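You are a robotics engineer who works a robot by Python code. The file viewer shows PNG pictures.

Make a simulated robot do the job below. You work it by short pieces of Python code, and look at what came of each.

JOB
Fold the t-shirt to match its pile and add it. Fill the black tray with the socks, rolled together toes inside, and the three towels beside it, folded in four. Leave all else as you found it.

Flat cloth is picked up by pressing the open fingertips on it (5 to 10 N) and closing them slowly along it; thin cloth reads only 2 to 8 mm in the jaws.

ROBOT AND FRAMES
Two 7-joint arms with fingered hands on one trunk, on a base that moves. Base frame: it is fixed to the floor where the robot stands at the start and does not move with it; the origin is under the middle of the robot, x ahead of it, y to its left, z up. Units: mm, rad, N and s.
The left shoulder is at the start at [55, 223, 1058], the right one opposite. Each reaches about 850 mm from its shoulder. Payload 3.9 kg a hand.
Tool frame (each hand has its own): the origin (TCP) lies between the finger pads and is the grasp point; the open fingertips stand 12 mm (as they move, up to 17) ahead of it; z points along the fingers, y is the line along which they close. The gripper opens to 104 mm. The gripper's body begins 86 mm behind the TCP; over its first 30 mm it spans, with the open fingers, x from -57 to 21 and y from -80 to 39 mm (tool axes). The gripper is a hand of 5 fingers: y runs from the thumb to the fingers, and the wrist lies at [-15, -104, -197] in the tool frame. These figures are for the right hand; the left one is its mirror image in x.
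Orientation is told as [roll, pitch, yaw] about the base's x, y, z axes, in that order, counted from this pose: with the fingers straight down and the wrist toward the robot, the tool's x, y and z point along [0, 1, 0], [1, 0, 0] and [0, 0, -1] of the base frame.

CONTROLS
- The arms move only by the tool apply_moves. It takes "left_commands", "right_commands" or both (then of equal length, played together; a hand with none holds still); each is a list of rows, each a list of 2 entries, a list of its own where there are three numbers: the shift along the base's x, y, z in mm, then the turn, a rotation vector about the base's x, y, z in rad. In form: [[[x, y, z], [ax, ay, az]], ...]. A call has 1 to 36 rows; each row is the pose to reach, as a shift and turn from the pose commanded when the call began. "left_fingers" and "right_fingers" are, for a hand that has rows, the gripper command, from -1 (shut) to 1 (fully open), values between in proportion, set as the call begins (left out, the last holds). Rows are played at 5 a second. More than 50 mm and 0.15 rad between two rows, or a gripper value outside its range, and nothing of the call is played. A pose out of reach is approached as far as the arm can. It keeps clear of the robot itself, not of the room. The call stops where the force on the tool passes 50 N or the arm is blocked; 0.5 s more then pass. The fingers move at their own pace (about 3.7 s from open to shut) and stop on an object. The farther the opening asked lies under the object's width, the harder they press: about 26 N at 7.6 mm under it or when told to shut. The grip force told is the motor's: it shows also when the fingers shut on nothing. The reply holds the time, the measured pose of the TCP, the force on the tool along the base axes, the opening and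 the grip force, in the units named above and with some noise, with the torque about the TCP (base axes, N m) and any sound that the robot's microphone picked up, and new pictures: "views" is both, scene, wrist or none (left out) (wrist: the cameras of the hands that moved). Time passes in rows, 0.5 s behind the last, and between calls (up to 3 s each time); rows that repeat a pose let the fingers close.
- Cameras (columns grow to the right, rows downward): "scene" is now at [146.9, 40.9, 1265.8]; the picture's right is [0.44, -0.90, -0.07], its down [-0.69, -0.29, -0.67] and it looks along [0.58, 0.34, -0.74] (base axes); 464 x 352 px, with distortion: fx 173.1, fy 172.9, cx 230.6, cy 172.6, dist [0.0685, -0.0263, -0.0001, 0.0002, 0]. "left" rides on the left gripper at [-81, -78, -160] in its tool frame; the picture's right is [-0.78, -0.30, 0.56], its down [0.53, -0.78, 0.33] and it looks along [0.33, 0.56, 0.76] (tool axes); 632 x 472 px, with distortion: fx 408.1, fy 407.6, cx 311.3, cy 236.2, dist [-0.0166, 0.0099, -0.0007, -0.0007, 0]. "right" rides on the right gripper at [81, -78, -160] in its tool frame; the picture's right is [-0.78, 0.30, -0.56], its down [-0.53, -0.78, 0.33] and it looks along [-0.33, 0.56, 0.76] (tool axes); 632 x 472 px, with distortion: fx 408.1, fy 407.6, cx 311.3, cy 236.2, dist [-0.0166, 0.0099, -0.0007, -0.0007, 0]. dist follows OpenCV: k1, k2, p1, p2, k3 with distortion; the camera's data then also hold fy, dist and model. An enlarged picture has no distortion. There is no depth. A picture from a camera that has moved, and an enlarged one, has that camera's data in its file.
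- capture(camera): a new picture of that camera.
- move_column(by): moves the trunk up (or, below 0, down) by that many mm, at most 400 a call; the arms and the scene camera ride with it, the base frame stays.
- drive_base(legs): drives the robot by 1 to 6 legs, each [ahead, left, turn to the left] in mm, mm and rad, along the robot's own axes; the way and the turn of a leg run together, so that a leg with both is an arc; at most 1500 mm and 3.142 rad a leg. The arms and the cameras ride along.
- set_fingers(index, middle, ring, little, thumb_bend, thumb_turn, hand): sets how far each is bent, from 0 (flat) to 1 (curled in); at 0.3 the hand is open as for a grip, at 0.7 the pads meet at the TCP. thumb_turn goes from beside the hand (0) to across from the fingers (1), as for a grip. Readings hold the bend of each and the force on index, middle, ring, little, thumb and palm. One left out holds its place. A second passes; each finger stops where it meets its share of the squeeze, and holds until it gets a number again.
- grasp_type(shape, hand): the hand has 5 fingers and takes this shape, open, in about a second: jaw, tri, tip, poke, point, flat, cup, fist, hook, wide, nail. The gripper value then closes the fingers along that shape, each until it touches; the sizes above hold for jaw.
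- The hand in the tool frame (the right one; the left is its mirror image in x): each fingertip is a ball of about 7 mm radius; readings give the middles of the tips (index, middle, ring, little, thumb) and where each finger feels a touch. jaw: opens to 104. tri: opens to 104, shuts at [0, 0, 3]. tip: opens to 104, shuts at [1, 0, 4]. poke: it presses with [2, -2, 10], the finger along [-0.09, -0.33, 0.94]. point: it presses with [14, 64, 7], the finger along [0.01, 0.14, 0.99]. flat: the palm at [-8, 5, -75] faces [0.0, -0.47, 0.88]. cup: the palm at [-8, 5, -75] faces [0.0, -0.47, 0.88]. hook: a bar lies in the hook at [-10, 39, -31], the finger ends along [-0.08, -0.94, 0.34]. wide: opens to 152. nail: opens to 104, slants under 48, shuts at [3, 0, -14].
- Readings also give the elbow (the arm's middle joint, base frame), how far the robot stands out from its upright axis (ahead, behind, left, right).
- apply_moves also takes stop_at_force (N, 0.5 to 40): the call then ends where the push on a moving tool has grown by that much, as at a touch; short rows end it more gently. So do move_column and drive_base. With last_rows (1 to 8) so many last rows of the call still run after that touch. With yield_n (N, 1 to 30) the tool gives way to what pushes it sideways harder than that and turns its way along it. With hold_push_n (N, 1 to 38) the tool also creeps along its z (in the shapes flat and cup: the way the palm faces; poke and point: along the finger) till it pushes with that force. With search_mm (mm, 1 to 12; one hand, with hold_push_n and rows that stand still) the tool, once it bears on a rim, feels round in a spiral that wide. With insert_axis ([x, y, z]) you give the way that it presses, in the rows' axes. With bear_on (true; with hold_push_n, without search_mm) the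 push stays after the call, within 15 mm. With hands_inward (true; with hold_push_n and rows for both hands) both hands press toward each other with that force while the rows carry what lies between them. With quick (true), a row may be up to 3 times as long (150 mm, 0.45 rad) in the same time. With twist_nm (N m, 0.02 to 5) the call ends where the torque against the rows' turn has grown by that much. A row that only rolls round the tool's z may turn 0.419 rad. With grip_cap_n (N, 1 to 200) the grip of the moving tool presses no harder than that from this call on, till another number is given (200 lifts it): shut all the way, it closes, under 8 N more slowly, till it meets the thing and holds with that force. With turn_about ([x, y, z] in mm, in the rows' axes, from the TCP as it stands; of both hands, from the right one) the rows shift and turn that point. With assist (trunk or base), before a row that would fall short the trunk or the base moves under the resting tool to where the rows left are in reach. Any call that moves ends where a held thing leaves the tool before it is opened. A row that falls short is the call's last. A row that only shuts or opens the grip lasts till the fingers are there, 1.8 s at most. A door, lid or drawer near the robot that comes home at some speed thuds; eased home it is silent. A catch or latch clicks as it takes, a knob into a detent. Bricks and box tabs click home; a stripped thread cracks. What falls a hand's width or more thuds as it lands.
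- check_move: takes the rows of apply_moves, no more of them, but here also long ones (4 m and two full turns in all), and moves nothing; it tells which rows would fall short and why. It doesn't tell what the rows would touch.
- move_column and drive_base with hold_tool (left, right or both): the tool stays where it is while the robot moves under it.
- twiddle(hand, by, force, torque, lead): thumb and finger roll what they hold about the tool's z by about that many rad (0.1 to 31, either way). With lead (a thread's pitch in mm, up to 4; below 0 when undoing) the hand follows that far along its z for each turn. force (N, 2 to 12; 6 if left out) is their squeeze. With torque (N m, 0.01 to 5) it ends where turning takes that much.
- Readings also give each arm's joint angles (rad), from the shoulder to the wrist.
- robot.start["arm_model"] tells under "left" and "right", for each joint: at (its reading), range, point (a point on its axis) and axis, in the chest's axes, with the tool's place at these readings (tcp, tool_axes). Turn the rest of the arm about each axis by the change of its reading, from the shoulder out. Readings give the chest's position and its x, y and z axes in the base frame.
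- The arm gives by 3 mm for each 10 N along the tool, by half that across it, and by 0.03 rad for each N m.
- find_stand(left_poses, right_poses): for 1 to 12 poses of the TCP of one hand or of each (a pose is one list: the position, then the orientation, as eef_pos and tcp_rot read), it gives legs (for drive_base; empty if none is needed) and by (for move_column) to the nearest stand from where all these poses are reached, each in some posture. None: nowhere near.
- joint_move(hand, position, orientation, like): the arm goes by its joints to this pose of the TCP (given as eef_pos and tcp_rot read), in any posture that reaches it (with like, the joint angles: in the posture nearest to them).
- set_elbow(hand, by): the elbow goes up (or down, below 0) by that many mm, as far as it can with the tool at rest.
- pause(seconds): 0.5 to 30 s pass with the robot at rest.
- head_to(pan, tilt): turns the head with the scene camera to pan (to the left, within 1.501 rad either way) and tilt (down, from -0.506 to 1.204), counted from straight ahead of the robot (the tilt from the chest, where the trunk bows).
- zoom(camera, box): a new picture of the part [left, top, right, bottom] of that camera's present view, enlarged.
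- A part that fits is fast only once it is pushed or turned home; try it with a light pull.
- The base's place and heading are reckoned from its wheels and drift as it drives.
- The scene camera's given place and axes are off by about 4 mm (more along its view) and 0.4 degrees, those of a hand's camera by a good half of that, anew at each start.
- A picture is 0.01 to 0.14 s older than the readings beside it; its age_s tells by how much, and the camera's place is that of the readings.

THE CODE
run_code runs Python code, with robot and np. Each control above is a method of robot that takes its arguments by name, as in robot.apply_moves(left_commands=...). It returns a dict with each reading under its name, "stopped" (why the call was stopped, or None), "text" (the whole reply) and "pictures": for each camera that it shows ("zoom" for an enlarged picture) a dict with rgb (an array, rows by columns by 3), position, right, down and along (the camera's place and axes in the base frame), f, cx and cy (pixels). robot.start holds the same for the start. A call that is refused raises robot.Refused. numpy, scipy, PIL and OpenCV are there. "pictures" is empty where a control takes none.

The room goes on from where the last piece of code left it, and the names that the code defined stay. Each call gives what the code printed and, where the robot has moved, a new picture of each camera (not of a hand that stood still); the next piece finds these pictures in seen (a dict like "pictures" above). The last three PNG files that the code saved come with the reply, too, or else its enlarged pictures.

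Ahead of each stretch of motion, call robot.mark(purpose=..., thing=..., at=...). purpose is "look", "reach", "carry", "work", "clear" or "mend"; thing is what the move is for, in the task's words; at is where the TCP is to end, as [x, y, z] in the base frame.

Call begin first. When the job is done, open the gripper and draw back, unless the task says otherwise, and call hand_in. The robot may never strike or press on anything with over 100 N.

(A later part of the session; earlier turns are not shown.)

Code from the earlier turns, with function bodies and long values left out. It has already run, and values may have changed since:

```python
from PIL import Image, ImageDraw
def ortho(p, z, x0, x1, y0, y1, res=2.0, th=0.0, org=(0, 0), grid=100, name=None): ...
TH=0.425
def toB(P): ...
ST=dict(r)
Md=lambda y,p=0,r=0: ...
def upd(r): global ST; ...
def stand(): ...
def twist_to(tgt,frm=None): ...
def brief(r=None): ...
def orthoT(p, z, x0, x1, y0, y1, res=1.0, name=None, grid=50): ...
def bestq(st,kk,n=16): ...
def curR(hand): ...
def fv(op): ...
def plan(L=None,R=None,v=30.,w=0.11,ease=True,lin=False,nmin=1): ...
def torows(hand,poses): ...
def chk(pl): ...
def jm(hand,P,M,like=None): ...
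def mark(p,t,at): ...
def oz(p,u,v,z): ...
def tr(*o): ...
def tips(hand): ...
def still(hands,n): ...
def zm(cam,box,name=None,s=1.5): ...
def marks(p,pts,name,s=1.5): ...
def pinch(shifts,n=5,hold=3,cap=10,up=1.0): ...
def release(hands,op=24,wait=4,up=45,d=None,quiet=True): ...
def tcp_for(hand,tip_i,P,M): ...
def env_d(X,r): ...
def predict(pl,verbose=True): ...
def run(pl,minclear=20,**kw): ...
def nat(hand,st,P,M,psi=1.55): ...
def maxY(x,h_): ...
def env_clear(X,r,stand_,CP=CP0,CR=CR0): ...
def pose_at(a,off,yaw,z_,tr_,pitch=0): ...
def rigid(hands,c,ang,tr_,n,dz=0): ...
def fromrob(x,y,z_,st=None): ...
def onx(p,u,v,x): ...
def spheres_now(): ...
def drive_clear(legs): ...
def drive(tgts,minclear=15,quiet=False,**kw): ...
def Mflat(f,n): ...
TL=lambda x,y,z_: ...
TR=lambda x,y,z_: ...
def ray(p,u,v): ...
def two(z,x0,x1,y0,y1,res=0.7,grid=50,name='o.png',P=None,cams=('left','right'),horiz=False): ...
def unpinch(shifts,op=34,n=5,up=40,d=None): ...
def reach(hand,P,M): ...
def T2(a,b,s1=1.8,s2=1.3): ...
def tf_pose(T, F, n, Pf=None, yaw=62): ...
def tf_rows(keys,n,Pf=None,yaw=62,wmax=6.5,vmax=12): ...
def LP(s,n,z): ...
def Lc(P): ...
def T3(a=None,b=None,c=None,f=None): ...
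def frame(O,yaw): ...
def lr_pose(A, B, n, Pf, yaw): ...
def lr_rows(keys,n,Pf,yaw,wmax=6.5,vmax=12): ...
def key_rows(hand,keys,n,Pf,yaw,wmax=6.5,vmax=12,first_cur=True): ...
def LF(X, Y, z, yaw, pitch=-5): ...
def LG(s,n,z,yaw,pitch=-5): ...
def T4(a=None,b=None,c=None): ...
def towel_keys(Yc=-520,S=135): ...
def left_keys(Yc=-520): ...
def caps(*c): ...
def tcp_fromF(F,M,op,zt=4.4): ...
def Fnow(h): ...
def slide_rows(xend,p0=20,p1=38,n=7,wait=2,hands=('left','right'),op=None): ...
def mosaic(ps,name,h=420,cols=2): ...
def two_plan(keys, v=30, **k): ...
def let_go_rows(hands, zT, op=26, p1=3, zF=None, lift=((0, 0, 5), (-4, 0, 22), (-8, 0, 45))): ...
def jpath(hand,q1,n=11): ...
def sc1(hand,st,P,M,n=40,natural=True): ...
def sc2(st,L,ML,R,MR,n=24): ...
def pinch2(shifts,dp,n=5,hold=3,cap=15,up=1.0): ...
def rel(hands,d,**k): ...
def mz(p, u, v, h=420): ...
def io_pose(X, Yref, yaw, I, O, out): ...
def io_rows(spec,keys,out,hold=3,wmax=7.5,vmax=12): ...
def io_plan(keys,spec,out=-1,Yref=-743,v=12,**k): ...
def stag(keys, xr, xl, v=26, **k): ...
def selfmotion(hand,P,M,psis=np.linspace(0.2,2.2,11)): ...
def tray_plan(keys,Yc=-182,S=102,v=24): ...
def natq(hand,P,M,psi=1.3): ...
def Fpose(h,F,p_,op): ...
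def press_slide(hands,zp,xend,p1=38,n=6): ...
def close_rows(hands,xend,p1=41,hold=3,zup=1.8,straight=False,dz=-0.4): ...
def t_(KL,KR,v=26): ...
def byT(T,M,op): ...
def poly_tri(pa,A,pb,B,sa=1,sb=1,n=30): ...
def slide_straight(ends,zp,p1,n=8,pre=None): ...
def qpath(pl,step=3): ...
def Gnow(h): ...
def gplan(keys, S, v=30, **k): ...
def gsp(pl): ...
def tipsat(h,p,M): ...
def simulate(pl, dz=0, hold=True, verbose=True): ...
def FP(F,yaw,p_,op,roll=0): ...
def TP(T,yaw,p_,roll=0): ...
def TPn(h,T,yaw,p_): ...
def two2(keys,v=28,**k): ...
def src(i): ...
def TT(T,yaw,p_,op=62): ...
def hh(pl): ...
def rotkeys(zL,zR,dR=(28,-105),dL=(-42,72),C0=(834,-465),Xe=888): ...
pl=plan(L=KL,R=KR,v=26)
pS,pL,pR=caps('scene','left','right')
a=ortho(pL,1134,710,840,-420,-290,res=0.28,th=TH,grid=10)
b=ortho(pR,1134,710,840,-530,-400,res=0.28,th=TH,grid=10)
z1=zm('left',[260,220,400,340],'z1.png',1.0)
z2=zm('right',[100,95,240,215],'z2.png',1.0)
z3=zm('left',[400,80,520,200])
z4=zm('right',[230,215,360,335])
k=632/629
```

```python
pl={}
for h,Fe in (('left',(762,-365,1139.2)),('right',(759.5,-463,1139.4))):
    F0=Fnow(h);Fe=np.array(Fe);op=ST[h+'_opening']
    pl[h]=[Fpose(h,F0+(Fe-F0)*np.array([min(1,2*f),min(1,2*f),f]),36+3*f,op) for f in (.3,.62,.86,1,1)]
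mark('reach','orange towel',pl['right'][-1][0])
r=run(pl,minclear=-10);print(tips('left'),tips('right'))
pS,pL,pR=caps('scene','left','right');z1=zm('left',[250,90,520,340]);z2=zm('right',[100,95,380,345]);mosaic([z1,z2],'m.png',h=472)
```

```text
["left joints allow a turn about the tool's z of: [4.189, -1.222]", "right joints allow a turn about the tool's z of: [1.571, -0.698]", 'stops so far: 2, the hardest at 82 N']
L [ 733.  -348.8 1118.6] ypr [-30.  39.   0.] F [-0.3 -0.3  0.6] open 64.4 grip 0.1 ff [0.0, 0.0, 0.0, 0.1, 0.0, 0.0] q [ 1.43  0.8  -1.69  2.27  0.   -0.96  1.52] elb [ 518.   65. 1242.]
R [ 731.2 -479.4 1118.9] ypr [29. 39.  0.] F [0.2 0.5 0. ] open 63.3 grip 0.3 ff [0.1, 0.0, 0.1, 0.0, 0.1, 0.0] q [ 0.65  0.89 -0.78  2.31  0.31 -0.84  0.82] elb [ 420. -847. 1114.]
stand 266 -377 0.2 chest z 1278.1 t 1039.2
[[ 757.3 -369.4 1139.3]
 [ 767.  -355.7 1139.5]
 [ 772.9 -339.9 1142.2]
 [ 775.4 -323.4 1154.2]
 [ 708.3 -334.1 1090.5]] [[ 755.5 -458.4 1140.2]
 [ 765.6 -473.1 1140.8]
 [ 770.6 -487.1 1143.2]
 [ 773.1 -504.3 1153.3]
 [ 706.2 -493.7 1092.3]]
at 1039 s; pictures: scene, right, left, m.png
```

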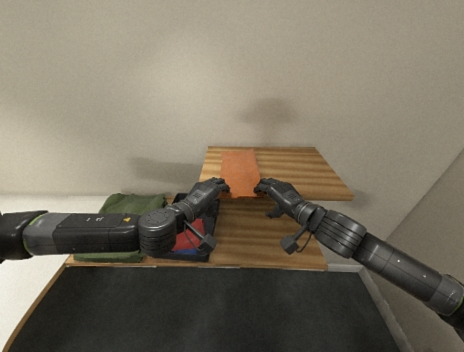

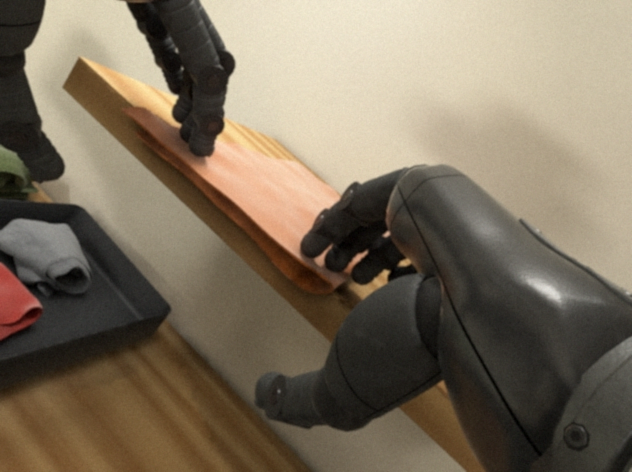

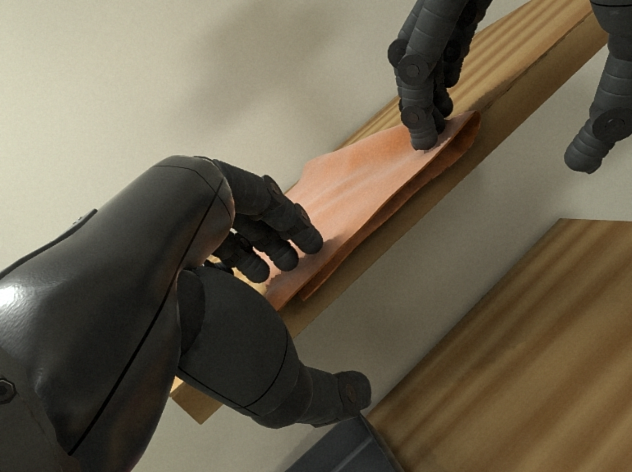

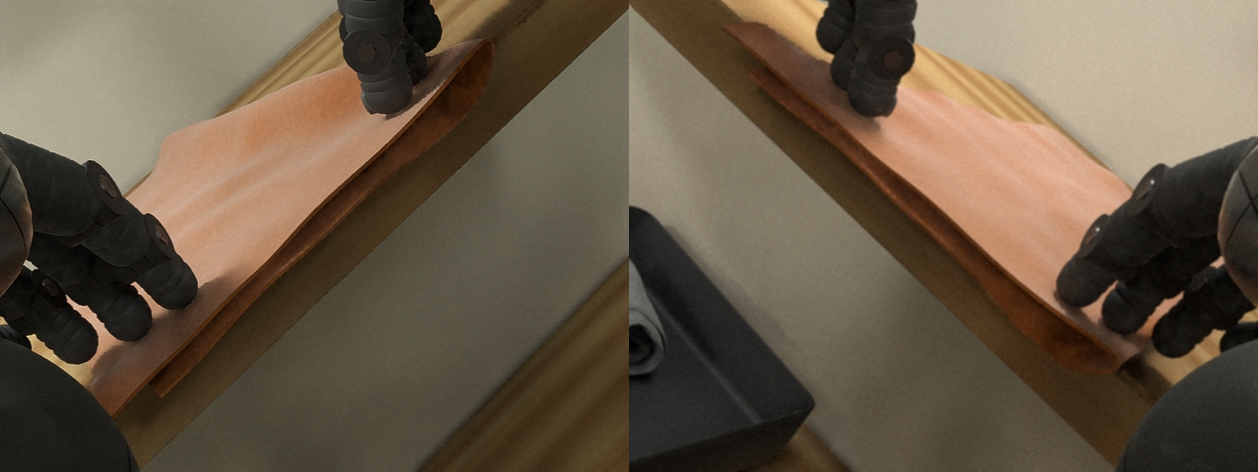

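```python
pl=close_rows(['left','right'],{'left':754.5,'right':752.5},p1=42,straight=True,zup=2.5,dz=-0.5)
print(chk(pl))
mark('work','orange towel',pl['right'][-1][0])
r=run(pl,lf=0,rf=0,grip_cap_n=15,minclear=-10);print(tips('left'),tips('right'))
pS,pL,pR=caps('scene','left','right');z1=zm('left',[250,90,520,360]);z2=zm('right',[100,95,380,365]);z3=zm('left',[270,265,380,375]);z4=zm('right',[250,270,360,380]);mosaic([z1,z2,z3,z4],'m.png',h=472)
```

```text
['every row is in reach']
["left joints allow a turn about the tool's z of: [4.189, -1.222]", "right joints allow a turn about the tool's z of: [1.571, -0.698]", 'stops so far: 2, the hardest at 82 N']
L [ 747.4 -361.2 1141.4] ypr [-30.  42.  -0.] F [ 0.3 -1.9  2. ] open 0.0 grip 14.9 ff [0.0, 0.0, 0.0, 0.1, 0.1, 0.0] q [ 1.43  0.76 -1.65  2.23  0.   -0.96  1.52] elb [ 527.   56. 1244.]
R [ 745.9 -467.1 1142.9] ypr [30. 42. -0.] F [0.5 1.5 0.9] open 0.0 grip 14.6 ff [0.0, 0.0, 0.1, 0.0, 0.0, 0.0] q [ 0.7   0.84 -0.79  2.28  0.3  -0.84  0.82] elb [ 437. -836. 1114.]
stand 266 -377 0.2 chest z 1279.4 t 1042.6
[[ 749.1 -371.2 1139.9]
 [ 757.8 -354.3 1139.5]
 [ 761.3 -336.3 1141.7]
 [ 762.  -320.2 1151.9]
 [ 743.6 -359.4 1131.5]] [[ 741.1 -456.2 1140.9]
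 [ 757.5 -473.5 1142.5]
 [ 760.1 -490.  1142.3]
 [ 761.2 -507.7 1152.6]
 [ 741.8 -468.  1133.5]]
at 1043 s; pictures: scene, right, left, m.png
```

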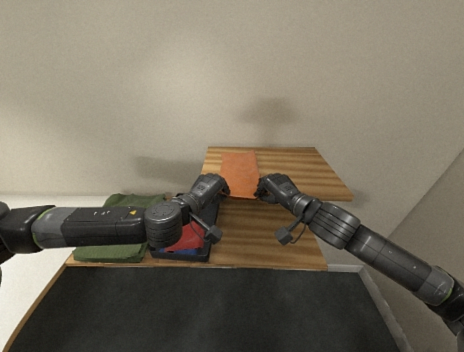

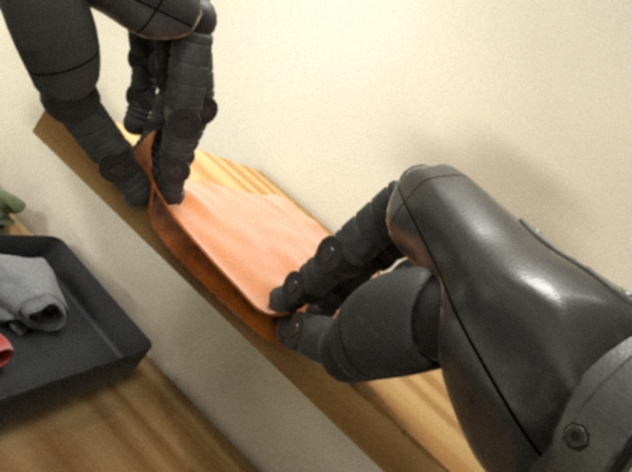

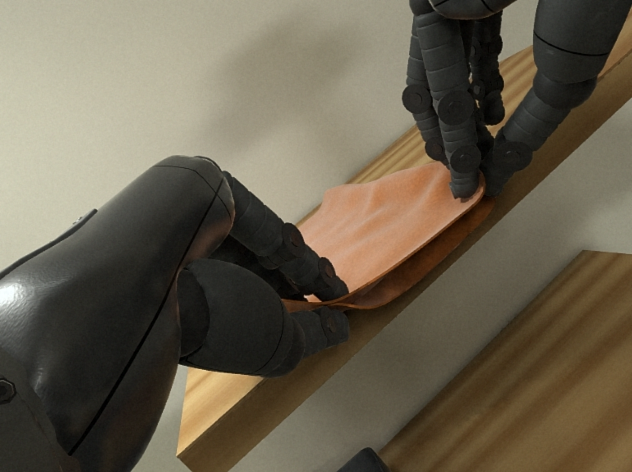

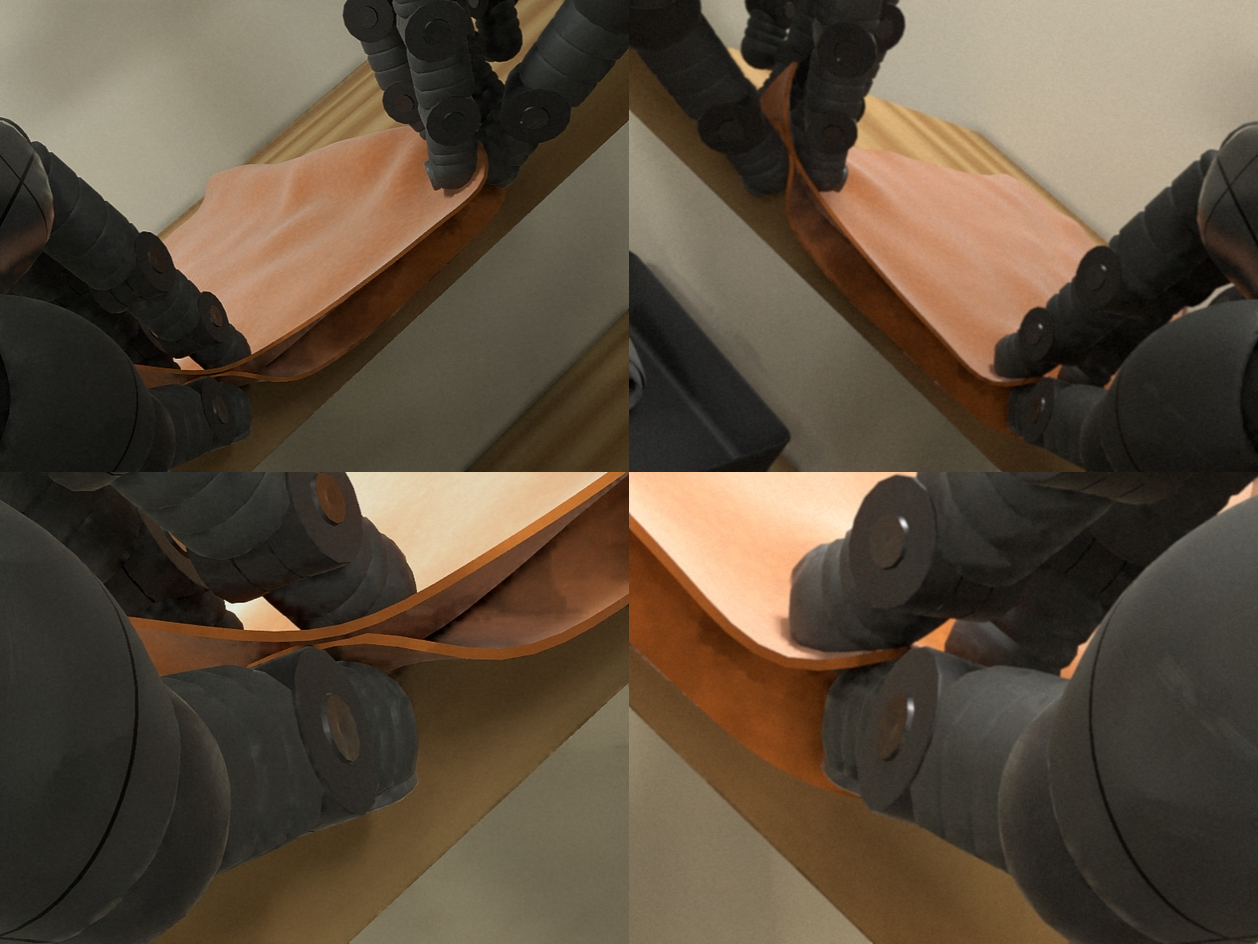

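```python
Yc=-414
for (yl,pl_,yr,pr,X) in ((42,36,42,36,712),(48,40,48,40,712),(42,45,42,45,712),(36,36,36,36,705)):
    keys=[(748,Yc,1175,105,31,40,31,40),(745,Yc,1260,104,(31+yl)/2,(40+pl_)/2,(31+yr)/2,(40+pr)/2),(728,Yc,1360,102,yl,pl_,yr,pr),(X,Yc,1428,102,yl,pl_,yr,pr)]
    pl=two2(keys,v=28);print(yl,pl_,X,len(pl['left']),chk(pl));q=simulate(pl);print(q['left'][-1].round(2),q['right'][-1].round(2),min(x[0] for x in hh(pl)))
```

```text
42 36 712 12 ['every row is in reach']
0 left err 0.2 body 135 {} 
   min [ 1.49  0.77 -1.64  1.95  0.08 -0.95  0.8 ] max [ 2.26  0.8  -1.56  2.24  1.44 -0.69  1.5 ]
0 right err 0.2 body 144 {} 
   min [ 0.77  0.73 -0.8   1.96  0.37 -1.27  0.5 ] max [ 1.61  0.85 -0.7   2.28  1.33 -0.88  0.8 ]
[ 2.26  0.77 -1.56  1.95  1.44 -0.76  0.8 ] [ 1.61  0.73 -0.7   1.96  1.33 -1.27  0.5 ] 53
48 40 712 12 ['every row is in reach']
0 left err 0.3 body 141 {} 
   min [ 1.49  0.77 -1.72  1.96  0.08 -0.95  0.69] max [ 2.31  0.84 -1.62  2.24  1.52 -0.48  1.5 ]
0 right err 0.2 body 148 {} 
   min [ 0.77  0.79 -0.8   1.96  0.37 -1.11  0.37] max [ 1.56  0.88 -0.7   2.28  1.43 -0.88  0.8 ]
[ 2.31  0.81 -1.68  1.96  1.52 -0.55  0.69] [ 1.56  0.79 -0.7   1.96  1.43 -1.11  0.39] 54
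42 45 712 12 ['every row is in reach']
0 left err 0.2 body 142 {} 
   min [ 1.49  0.77 -1.64  2.06  0.08 -0.95  1.03] max [ 2.2   0.85 -1.56  2.24  1.13 -0.64  1.5 ]
0 right err 0.2 body 148 {} 
   min [ 0.77  0.79 -0.8   2.07  0.37 -1.1   0.56] max [ 1.51  0.87 -0.67  2.28  1.22 -0.88  0.8 ]
[ 2.2   0.83 -1.56  2.06  1.13 -0.66  1.03] [ 1.51  0.79 -0.67  2.07  1.22 -1.1   0.56] 55
36 36 705 12 ['every row is in reach']
0 left err 0.2 body 132 {} 
   min [ 1.49  0.74 -1.64  2.    0.08 -0.95  0.97] max [ 2.23  0.78 -1.48  2.24  1.3  -0.85  1.5 ]
0 right err 0.2 body 140 {} 
   min [ 0.77  0.69 -0.8   2.03  0.37 -1.38  0.63] max [ 1.62  0.84 -0.68  2.28  1.21 -0.88  0.8 ]
[ 2.23  0.74 -1.48  2.    1.3  -0.92  0.97] [ 1.62  0.69 -0.68  2.03  1.21 -1.38  0.64] 52
at 1043 s; pictures: scene
```

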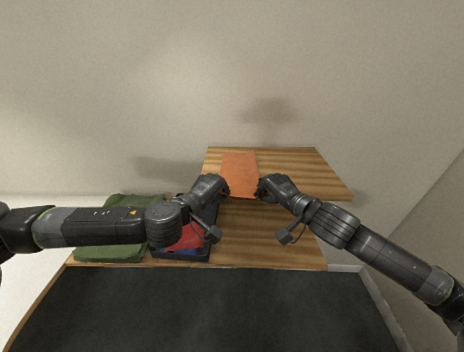

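```python
keys=[(747,Yc,1170,105.5,30,41,30,41),(747,Yc,1230,105,31,38,31,38)]
pl=two2(keys,v=22)
mark('work','orange towel',(708,Yc-52,1428))
r=run(pl,minclear=-10)
pS,pL,pR=caps('scene','left','right');z1=zm('left',[250,90,560,400]);z2=zm('right',[80,95,390,405]);z3=zm('scene',[200,120,300,215]);z4=zm('right',[230,260,360,390]);mosaic([z1,z2,z3,z4],'m.png',h=472)
```

```text
["left joints allow a turn about the tool's z of: [0.873, -1.92]", "right joints allow a turn about the tool's z of: [1.047, -3.84]", 'stops so far: 2, the hardest at 82 N']
L [ 747.  -361.3 1229.2] ypr [-31.  38.  -1.] F [-0.2 -1.8 -0.1] open 0.0 grip 15.3 ff [0.0, 0.1, 0.0, 0.0, 0.1, 0.0] q [ 1.72  0.76 -1.59  2.22  0.46 -0.94  1.38] elb [ 526.   56. 1317.]
R [ 746.7 -466.5 1229. ] ypr [31. 38.  0.] F [ 0.2  2.1 -0.5] open 0.0 grip 15.8 ff [0.0, 0.1, 0.0, 0.0, 0.0, 0.1] q [ 1.03  0.82 -0.76  2.27  0.68 -1.06  0.74] elb [ 486. -831. 1171.]
stand 266 -377 0.2 chest z 1279.4 t 1044.3
at 1044 s; pictures: scene, right, left, m.png
```

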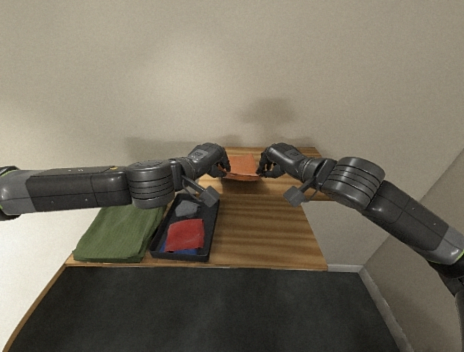

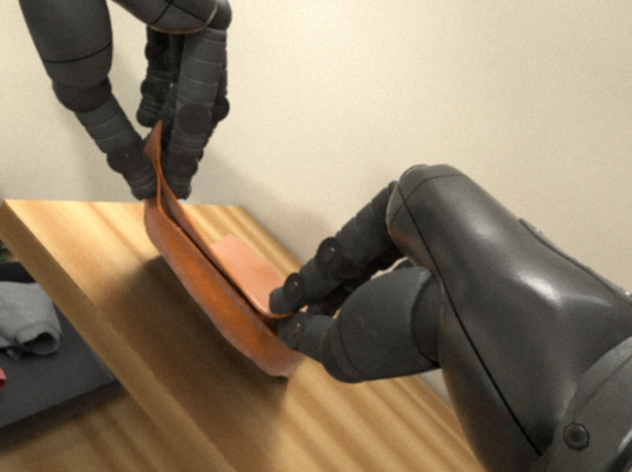

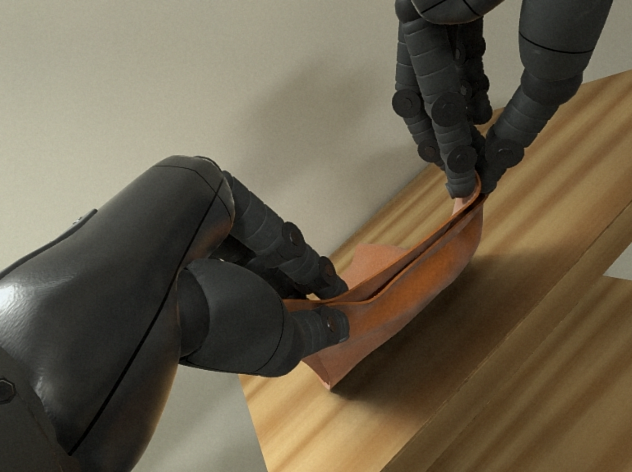

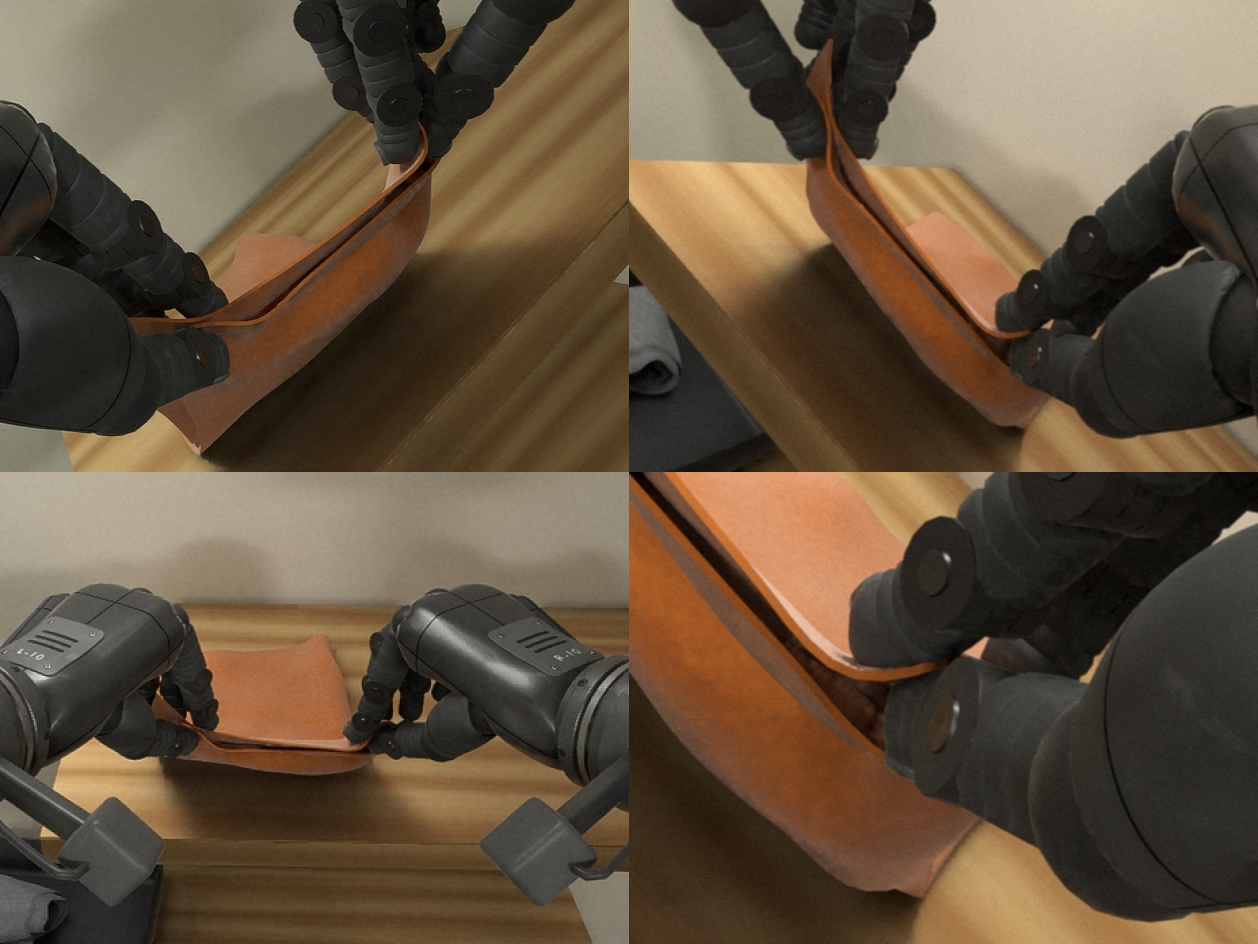

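```python
keys=[(738,Yc,1310,105,32,35,32,35),(720,Yc,1385,104,33,33,33,33),(706,Yc,1426,104,34,32,34,32)]
pl=two2(keys,v=26)
r=run(pl,hold=1)
pS,pL,pR=caps('scene','left','right');z3=zm('scene',[180,50,330,215],'z.png',1.8)
```

```text
["left joints allow a turn about the tool's z of: [3.316, -2.967]", "right joints allow a turn about the tool's z of: [2.967, -3.142]", 'stops so far: 2, the hardest at 82 N']
L [ 706.5 -362.2 1426.5] ypr [-34.  32.   0.] F [-0.2 -1.8  0.1] open 0.0 grip 15.0 ff [0.0, 0.1, 0.1, 0.0, 0.0, 0.0] q [ 2.23  0.69 -1.45  1.95  1.35 -1.01  0.94] elb [ 486.   39. 1443.]
R [ 706.2 -465.6 1426.1] ypr [34. 32.  0.] F [ 0.2  2.3 -0.4] open 0.0 grip 15.2 ff [0.1, 0.0, 0.0, 0.0, 0.0, 0.1] q [ 1.65  0.65 -0.67  1.98  1.22 -1.49  0.64] elb [ 545. -790. 1315.]
stand 266 -377 0.2 chest z 1279.0 t 1047.1
at 1050 s; pictures: scene, right, left, z.png
```

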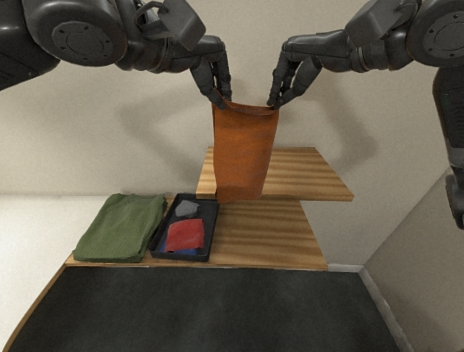

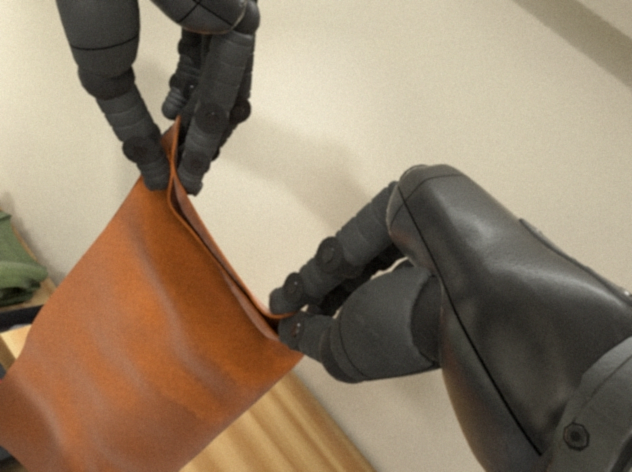

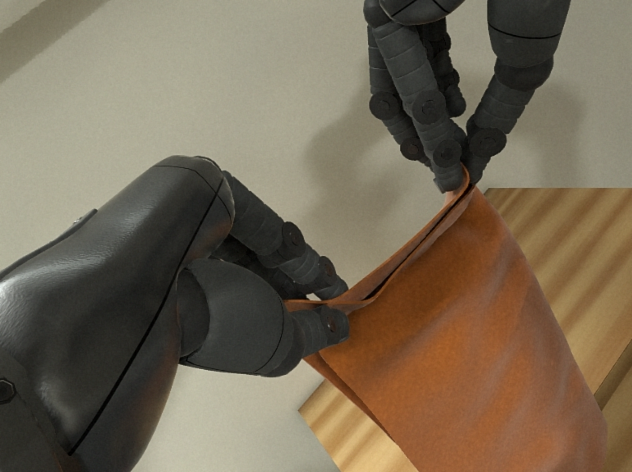

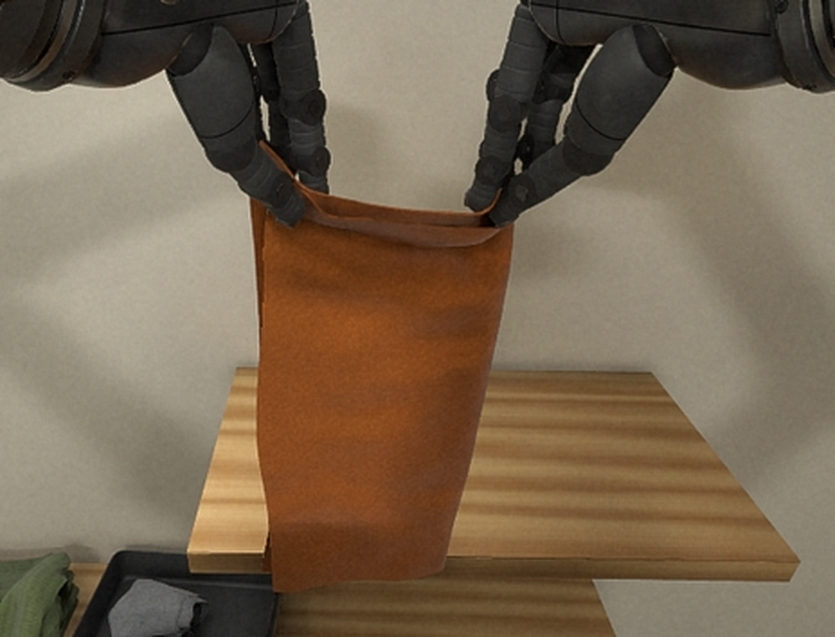

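```python
zb=zm('scene',[205,175,275,215],'z.png',1.5)
s=835/z3['rgb'].shape[1];print(z3['rgb'].shape,s)
for X in (705,720):
    print(X,[onx(z3,u/s,v/s,X) for u,v in ((274,591),(264,563),(440,573),(512,228),(251,200),(265,230))])
```

```text
(354, 464, 3) 1.7995689655172413
705 [array([ 705. , -340.9, 1144.5]), array([ 705. , -335.1, 1172.4]), array([ 705. , -460.7, 1162.8]), array([ 705. , -473.7, 1405. ]), array([ 705. , -341.3, 1418.6]), array([ 705. , -347.5, 1403.9])]
720 [array([ 720. , -339.4, 1129.3]), array([ 720. , -333.2, 1158.3]), array([ 720. , -464.2, 1148.3]), array([ 720. , -477.8, 1400.7]), array([ 720. , -339.7, 1414.9]), array([ 720. , -346.2, 1399.6])]
at 1050 s; pictures: z.png
```

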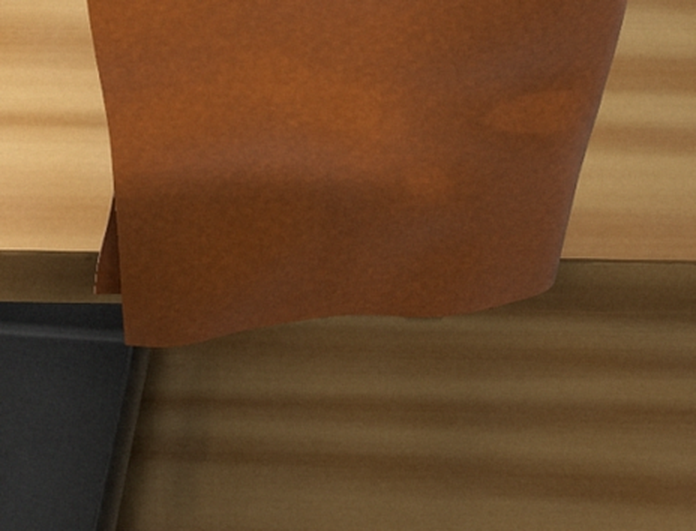

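```python
keys=[(708,Yc,1385,104,34,32,34,32),(728,Yc,1338,104,34,31,34,31),(790,Yc,1305,104,34,30,34,30),(870,Yc,1280,104,34,29,34,29),(952,Yc,1261,104,34,28,34,28)]
pl=two2(keys,v=22);print(len(pl['left']),chk(pl));predict(pl);print(min(x[0] for x in hh(pl)))
mark('work','orange towel',pl['right'][-1][0])
r=run(pl,hold=1)
pS,pL,pR=caps('scene','left','right');z3=zm('scene',[195,110,305,215],'z.png',1.8)
ortho(z3,1134,710,930,-520,-300,res=0.35,th=TH,grid=20,name='o.png')
```

```text
17 ['every row is in reach']
pred left {} elbow end [ 580.  -48. 1352.] q [ 1.81  0.4  -1.65  1.18  1.44 -0.57  0.36]
pred right {} elbow end [ 582. -723. 1240.] q [ 1.4   0.42 -0.86  1.23  1.11 -0.97  0.04]
51
["left joints allow a turn about the tool's z of: [0.0, -1.92]", "right joints allow a turn about the tool's z of: [2.094, -0.873]", 'stops so far: 2, the hardest at 82 N']
L [ 952.  -362.1 1260.3] ypr [-34.  28.   0.] F [-0.2 -2.1  0. ] open 0.0 grip 14.9 ff [0.1, 0.1, 0.0, 0.0, 0.0, 0.1] q [ 1.8   0.4  -1.62  1.19  1.42 -0.58  0.37] elb [ 579.  -46. 1350.]
R [ 951.9 -465.5 1260. ] ypr [34. 28. -0.] F [ 0.2  2.3 -0.2] open 0.0 grip 14.8 ff [0.0, 0.1, 0.1, 0.1, 0.0, 0.1] q [ 1.38  0.42 -0.83  1.24  1.1  -0.98  0.04] elb [ 580. -722. 1237.]
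stand 266 -377 0.2 chest z 1279.3 t 1054.1
at 1054 s; pictures: scene, right, left, z.png, o.png
```

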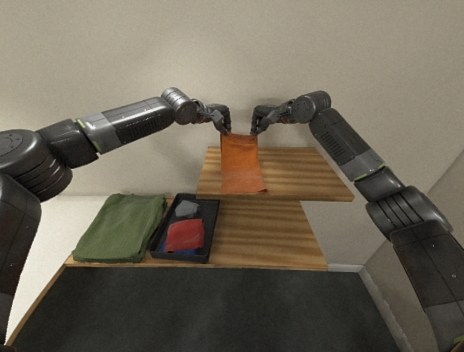

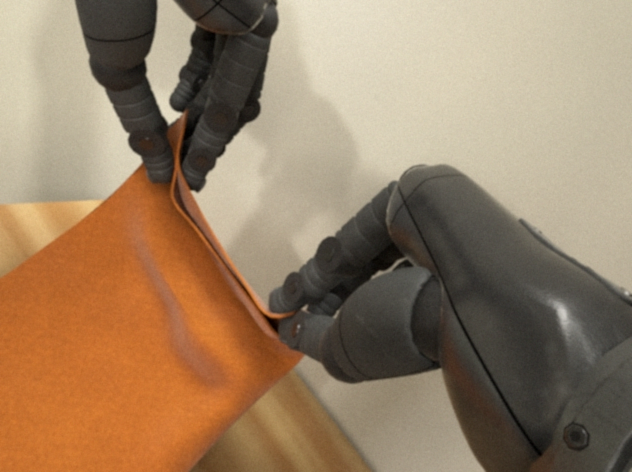

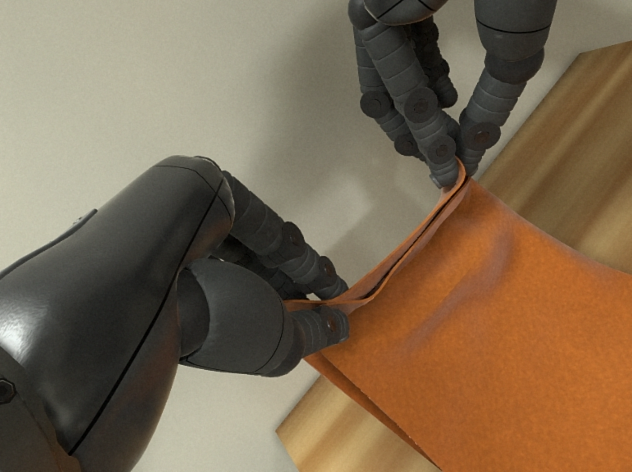

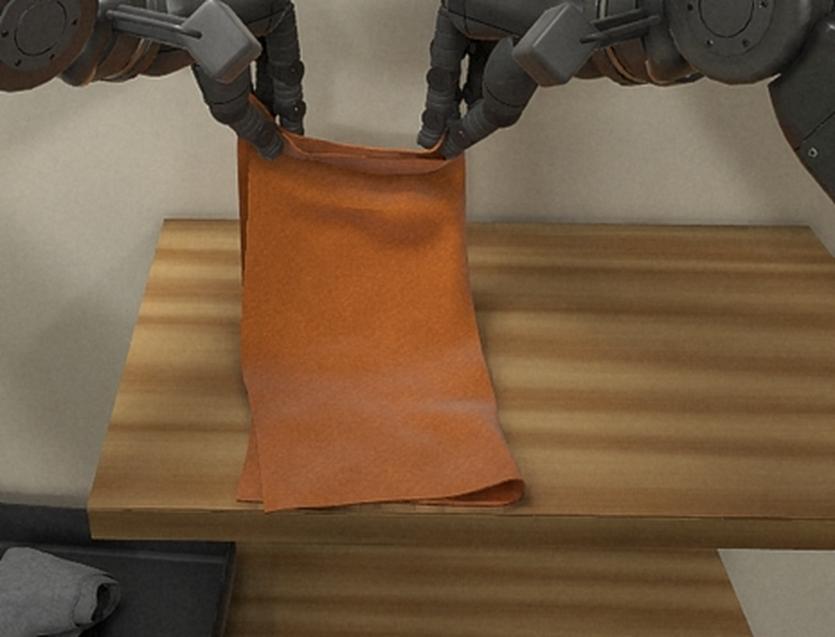

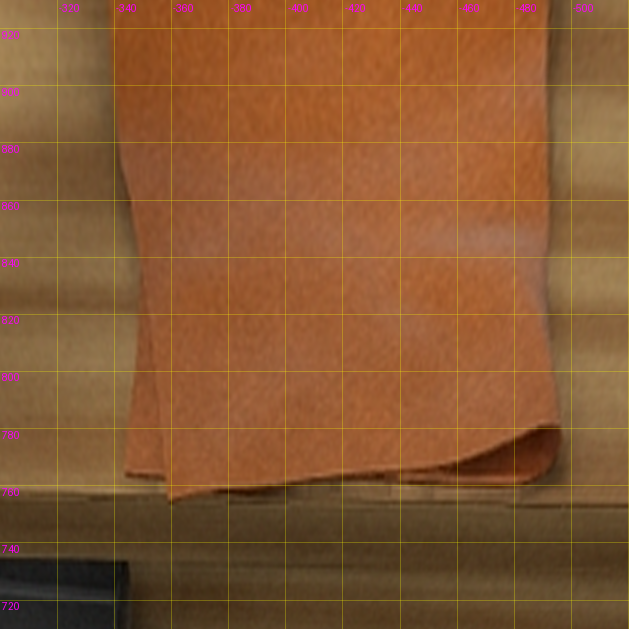

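```python
Yc=-427
keys=[(912,-417,1257,104,34,28,34,28),(846,-422,1237,104,33,27,33,27),(798,-426,1198,105,31,25,31,25),(782,Yc,1172,105,30,24,30,24)]
pl=two2(keys,v=22);print(chk(pl));predict(pl)
mark('work','orange towel',pl['right'][-1][0])
r=run(pl,minclear=5)
pS,pL,pR=caps('scene','left','right');z=zm('scene',[195,135,305,215],'z.png',1.6)
a=ortho(pL,1134,720,860,-440,-300,res=0.3,th=TH,grid=10);b=ortho(pR,1134,720,860,-550,-410,res=0.3,th=TH,grid=10)
Image.fromarray(np.hstack([a,b])).save('o.png');print(tips('left'),tips('right'))
```

```text
['every row is in reach']
pred left {} elbow end [ 555.   17. 1327.] q [ 1.75  0.62 -1.68  2.    0.73 -0.91  1.22]
pred right {} elbow end [ 507. -816. 1171.] q [ 1.07  0.75 -0.84  2.07  0.82 -1.16  0.59]
["left joints allow a turn about the tool's z of: [0.524, -2.269]", "right joints allow a turn about the tool's z of: [2.269, -3.491]", 'stops so far: 2, the hardest at 82 N']
L [ 781.1 -374.8 1172.7] ypr [-30.  24.   0.] F [-0.1 -3.3  0.5] open 0.0 grip 15.0 ff [0.0, 0.0, 0.0, 0.1, 0.1, 0.0] q [ 1.76  0.61 -1.69  1.99  0.73 -0.91  1.24] elb [ 552.   18. 1331.]
R [ 781.4 -479.9 1173. ] ypr [30. 24. -0.] F [ 0.3  3.9 -0.2] open 0.0 grip 15.1 ff [0.1, 0.0, 0.1, 0.1, 0.0, 0.0] q [ 1.08  0.76 -0.85  2.06  0.82 -1.16  0.6 ] elb [ 504. -815. 1175.]
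stand 266 -377 0.2 chest z 1279.4 t 1056.9
[[ 782.6 -386.2 1170.4]
 [ 789.9 -367.3 1169.7]
 [ 795.1 -350.  1173.1]
 [ 798.8 -335.6 1185. ]
 [ 774.5 -373.2 1165.6]] [[ 776.5 -470.3 1169.9]
 [ 792.6 -486.7 1170.5]
 [ 795.3 -503.1 1172.1]
 [ 799.4 -519.  1184.4]
 [ 775.9 -482.5 1167.2]]
at 1057 s; pictures: scene, right, left, z.png, o.png
```

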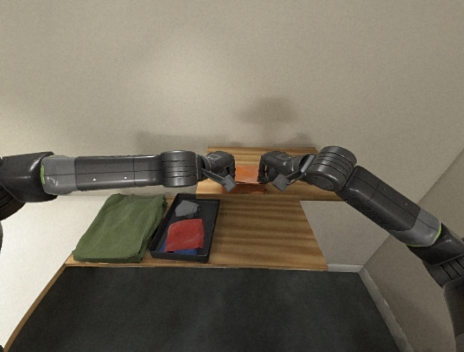

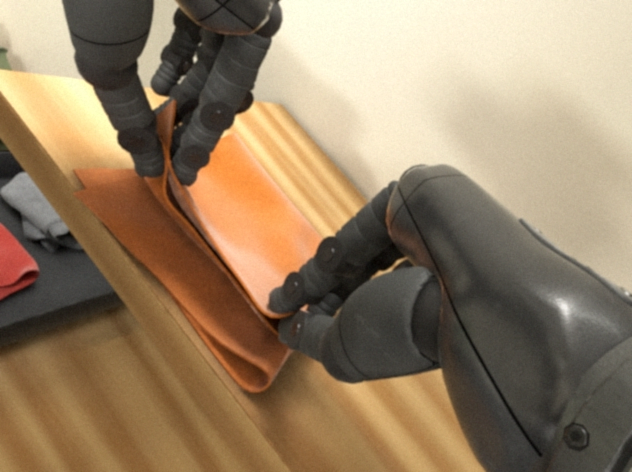

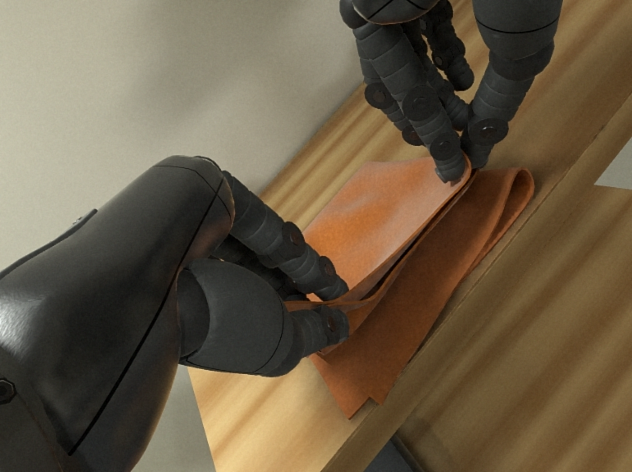

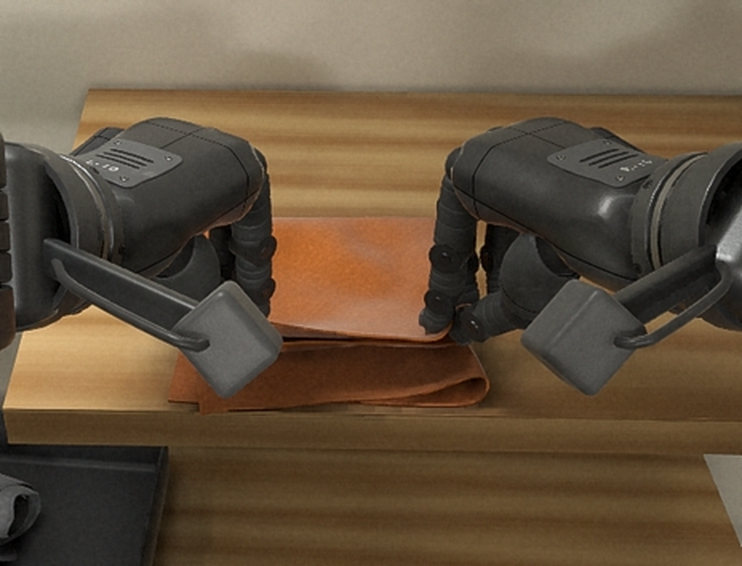

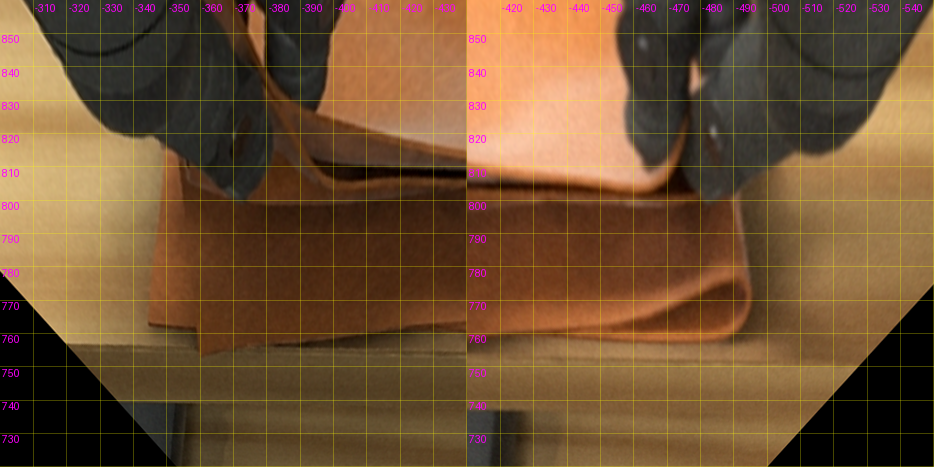

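```python
pl=plan(L=[((781,-374,1152.5),Md(-30,22))],R=[((773.5,-479.5,1153.5),Md(30,22))],v=10)
mark('work','orange towel',pl['right'][-1][0])
r=run(pl,minclear=-10,quiet=True)
pl=let_go_rows(['left','right'],1144,op=33,zF=1149.5,lift=((0,0,4),(0,0,12),(0,0,18)))
mark('clear','orange towel',pl['right'][-1][0])
r=run(pl,lf=33,rf=33,minclear=-10)
pS,pL,pR=caps('scene','left','right');z=zm('scene',[195,135,305,215],'z.png',1.6)
a=ortho(pL,1137,720,860,-440,-300,res=0.3,th=TH,grid=10);b=ortho(pR,1137,720,860,-550,-410,res=0.3,th=TH,grid=10)
Image.fromarray(np.hstack([a,b])).save('o.png');print(tips('left'),tips('right'))
```

```text
["left joints allow a turn about the tool's z of: [2.443, -2.793]", "right joints allow a turn about the tool's z of: [2.618, -3.142]", 'stops so far: 2, the hardest at 82 N']
L [ 767.7 -365.5 1166.7] ypr [-30.   6.   0.] F [-0.2  0.1  0.3] open 33.3 grip 0.1 ff [0.0, 0.0, 0.1, 0.1, 0.0, 0.1] q [ 1.88  0.53 -1.72  1.84  1.23 -1.    0.95] elb [ 558.   -7. 1365.]
R [ 760.2 -487.7 1167.2] ypr [30.  7.  0.] F [ 0.4 -0.2 -0.2] open 33.7 grip 0.0 ff [0.0, 0.1, 0.0, 0.0, 0.1, 0.0] q [ 1.24  0.7  -0.9   1.95  1.07 -1.43  0.54] elb [ 530. -799. 1207.]
stand 266 -377 0.2 chest z 1279.4 t 1060.5
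[[ 786.  -382.8 1165.4]
 [ 793.7 -368.3 1165. ]
 [ 801.6 -353.6 1169.7]
 [ 809.  -341.7 1182. ]
 [ 747.3 -353.7 1161.4]] [[ 776.8 -470.6 1166.2]
 [ 785.9 -485.1 1165.7]
 [ 794.7 -500.9 1169.7]
 [ 802.8 -512.1 1181.4]
 [ 739.3 -500.3 1161.3]]
at 1060 s; pictures: scene, right, left, z.png, o.png
```

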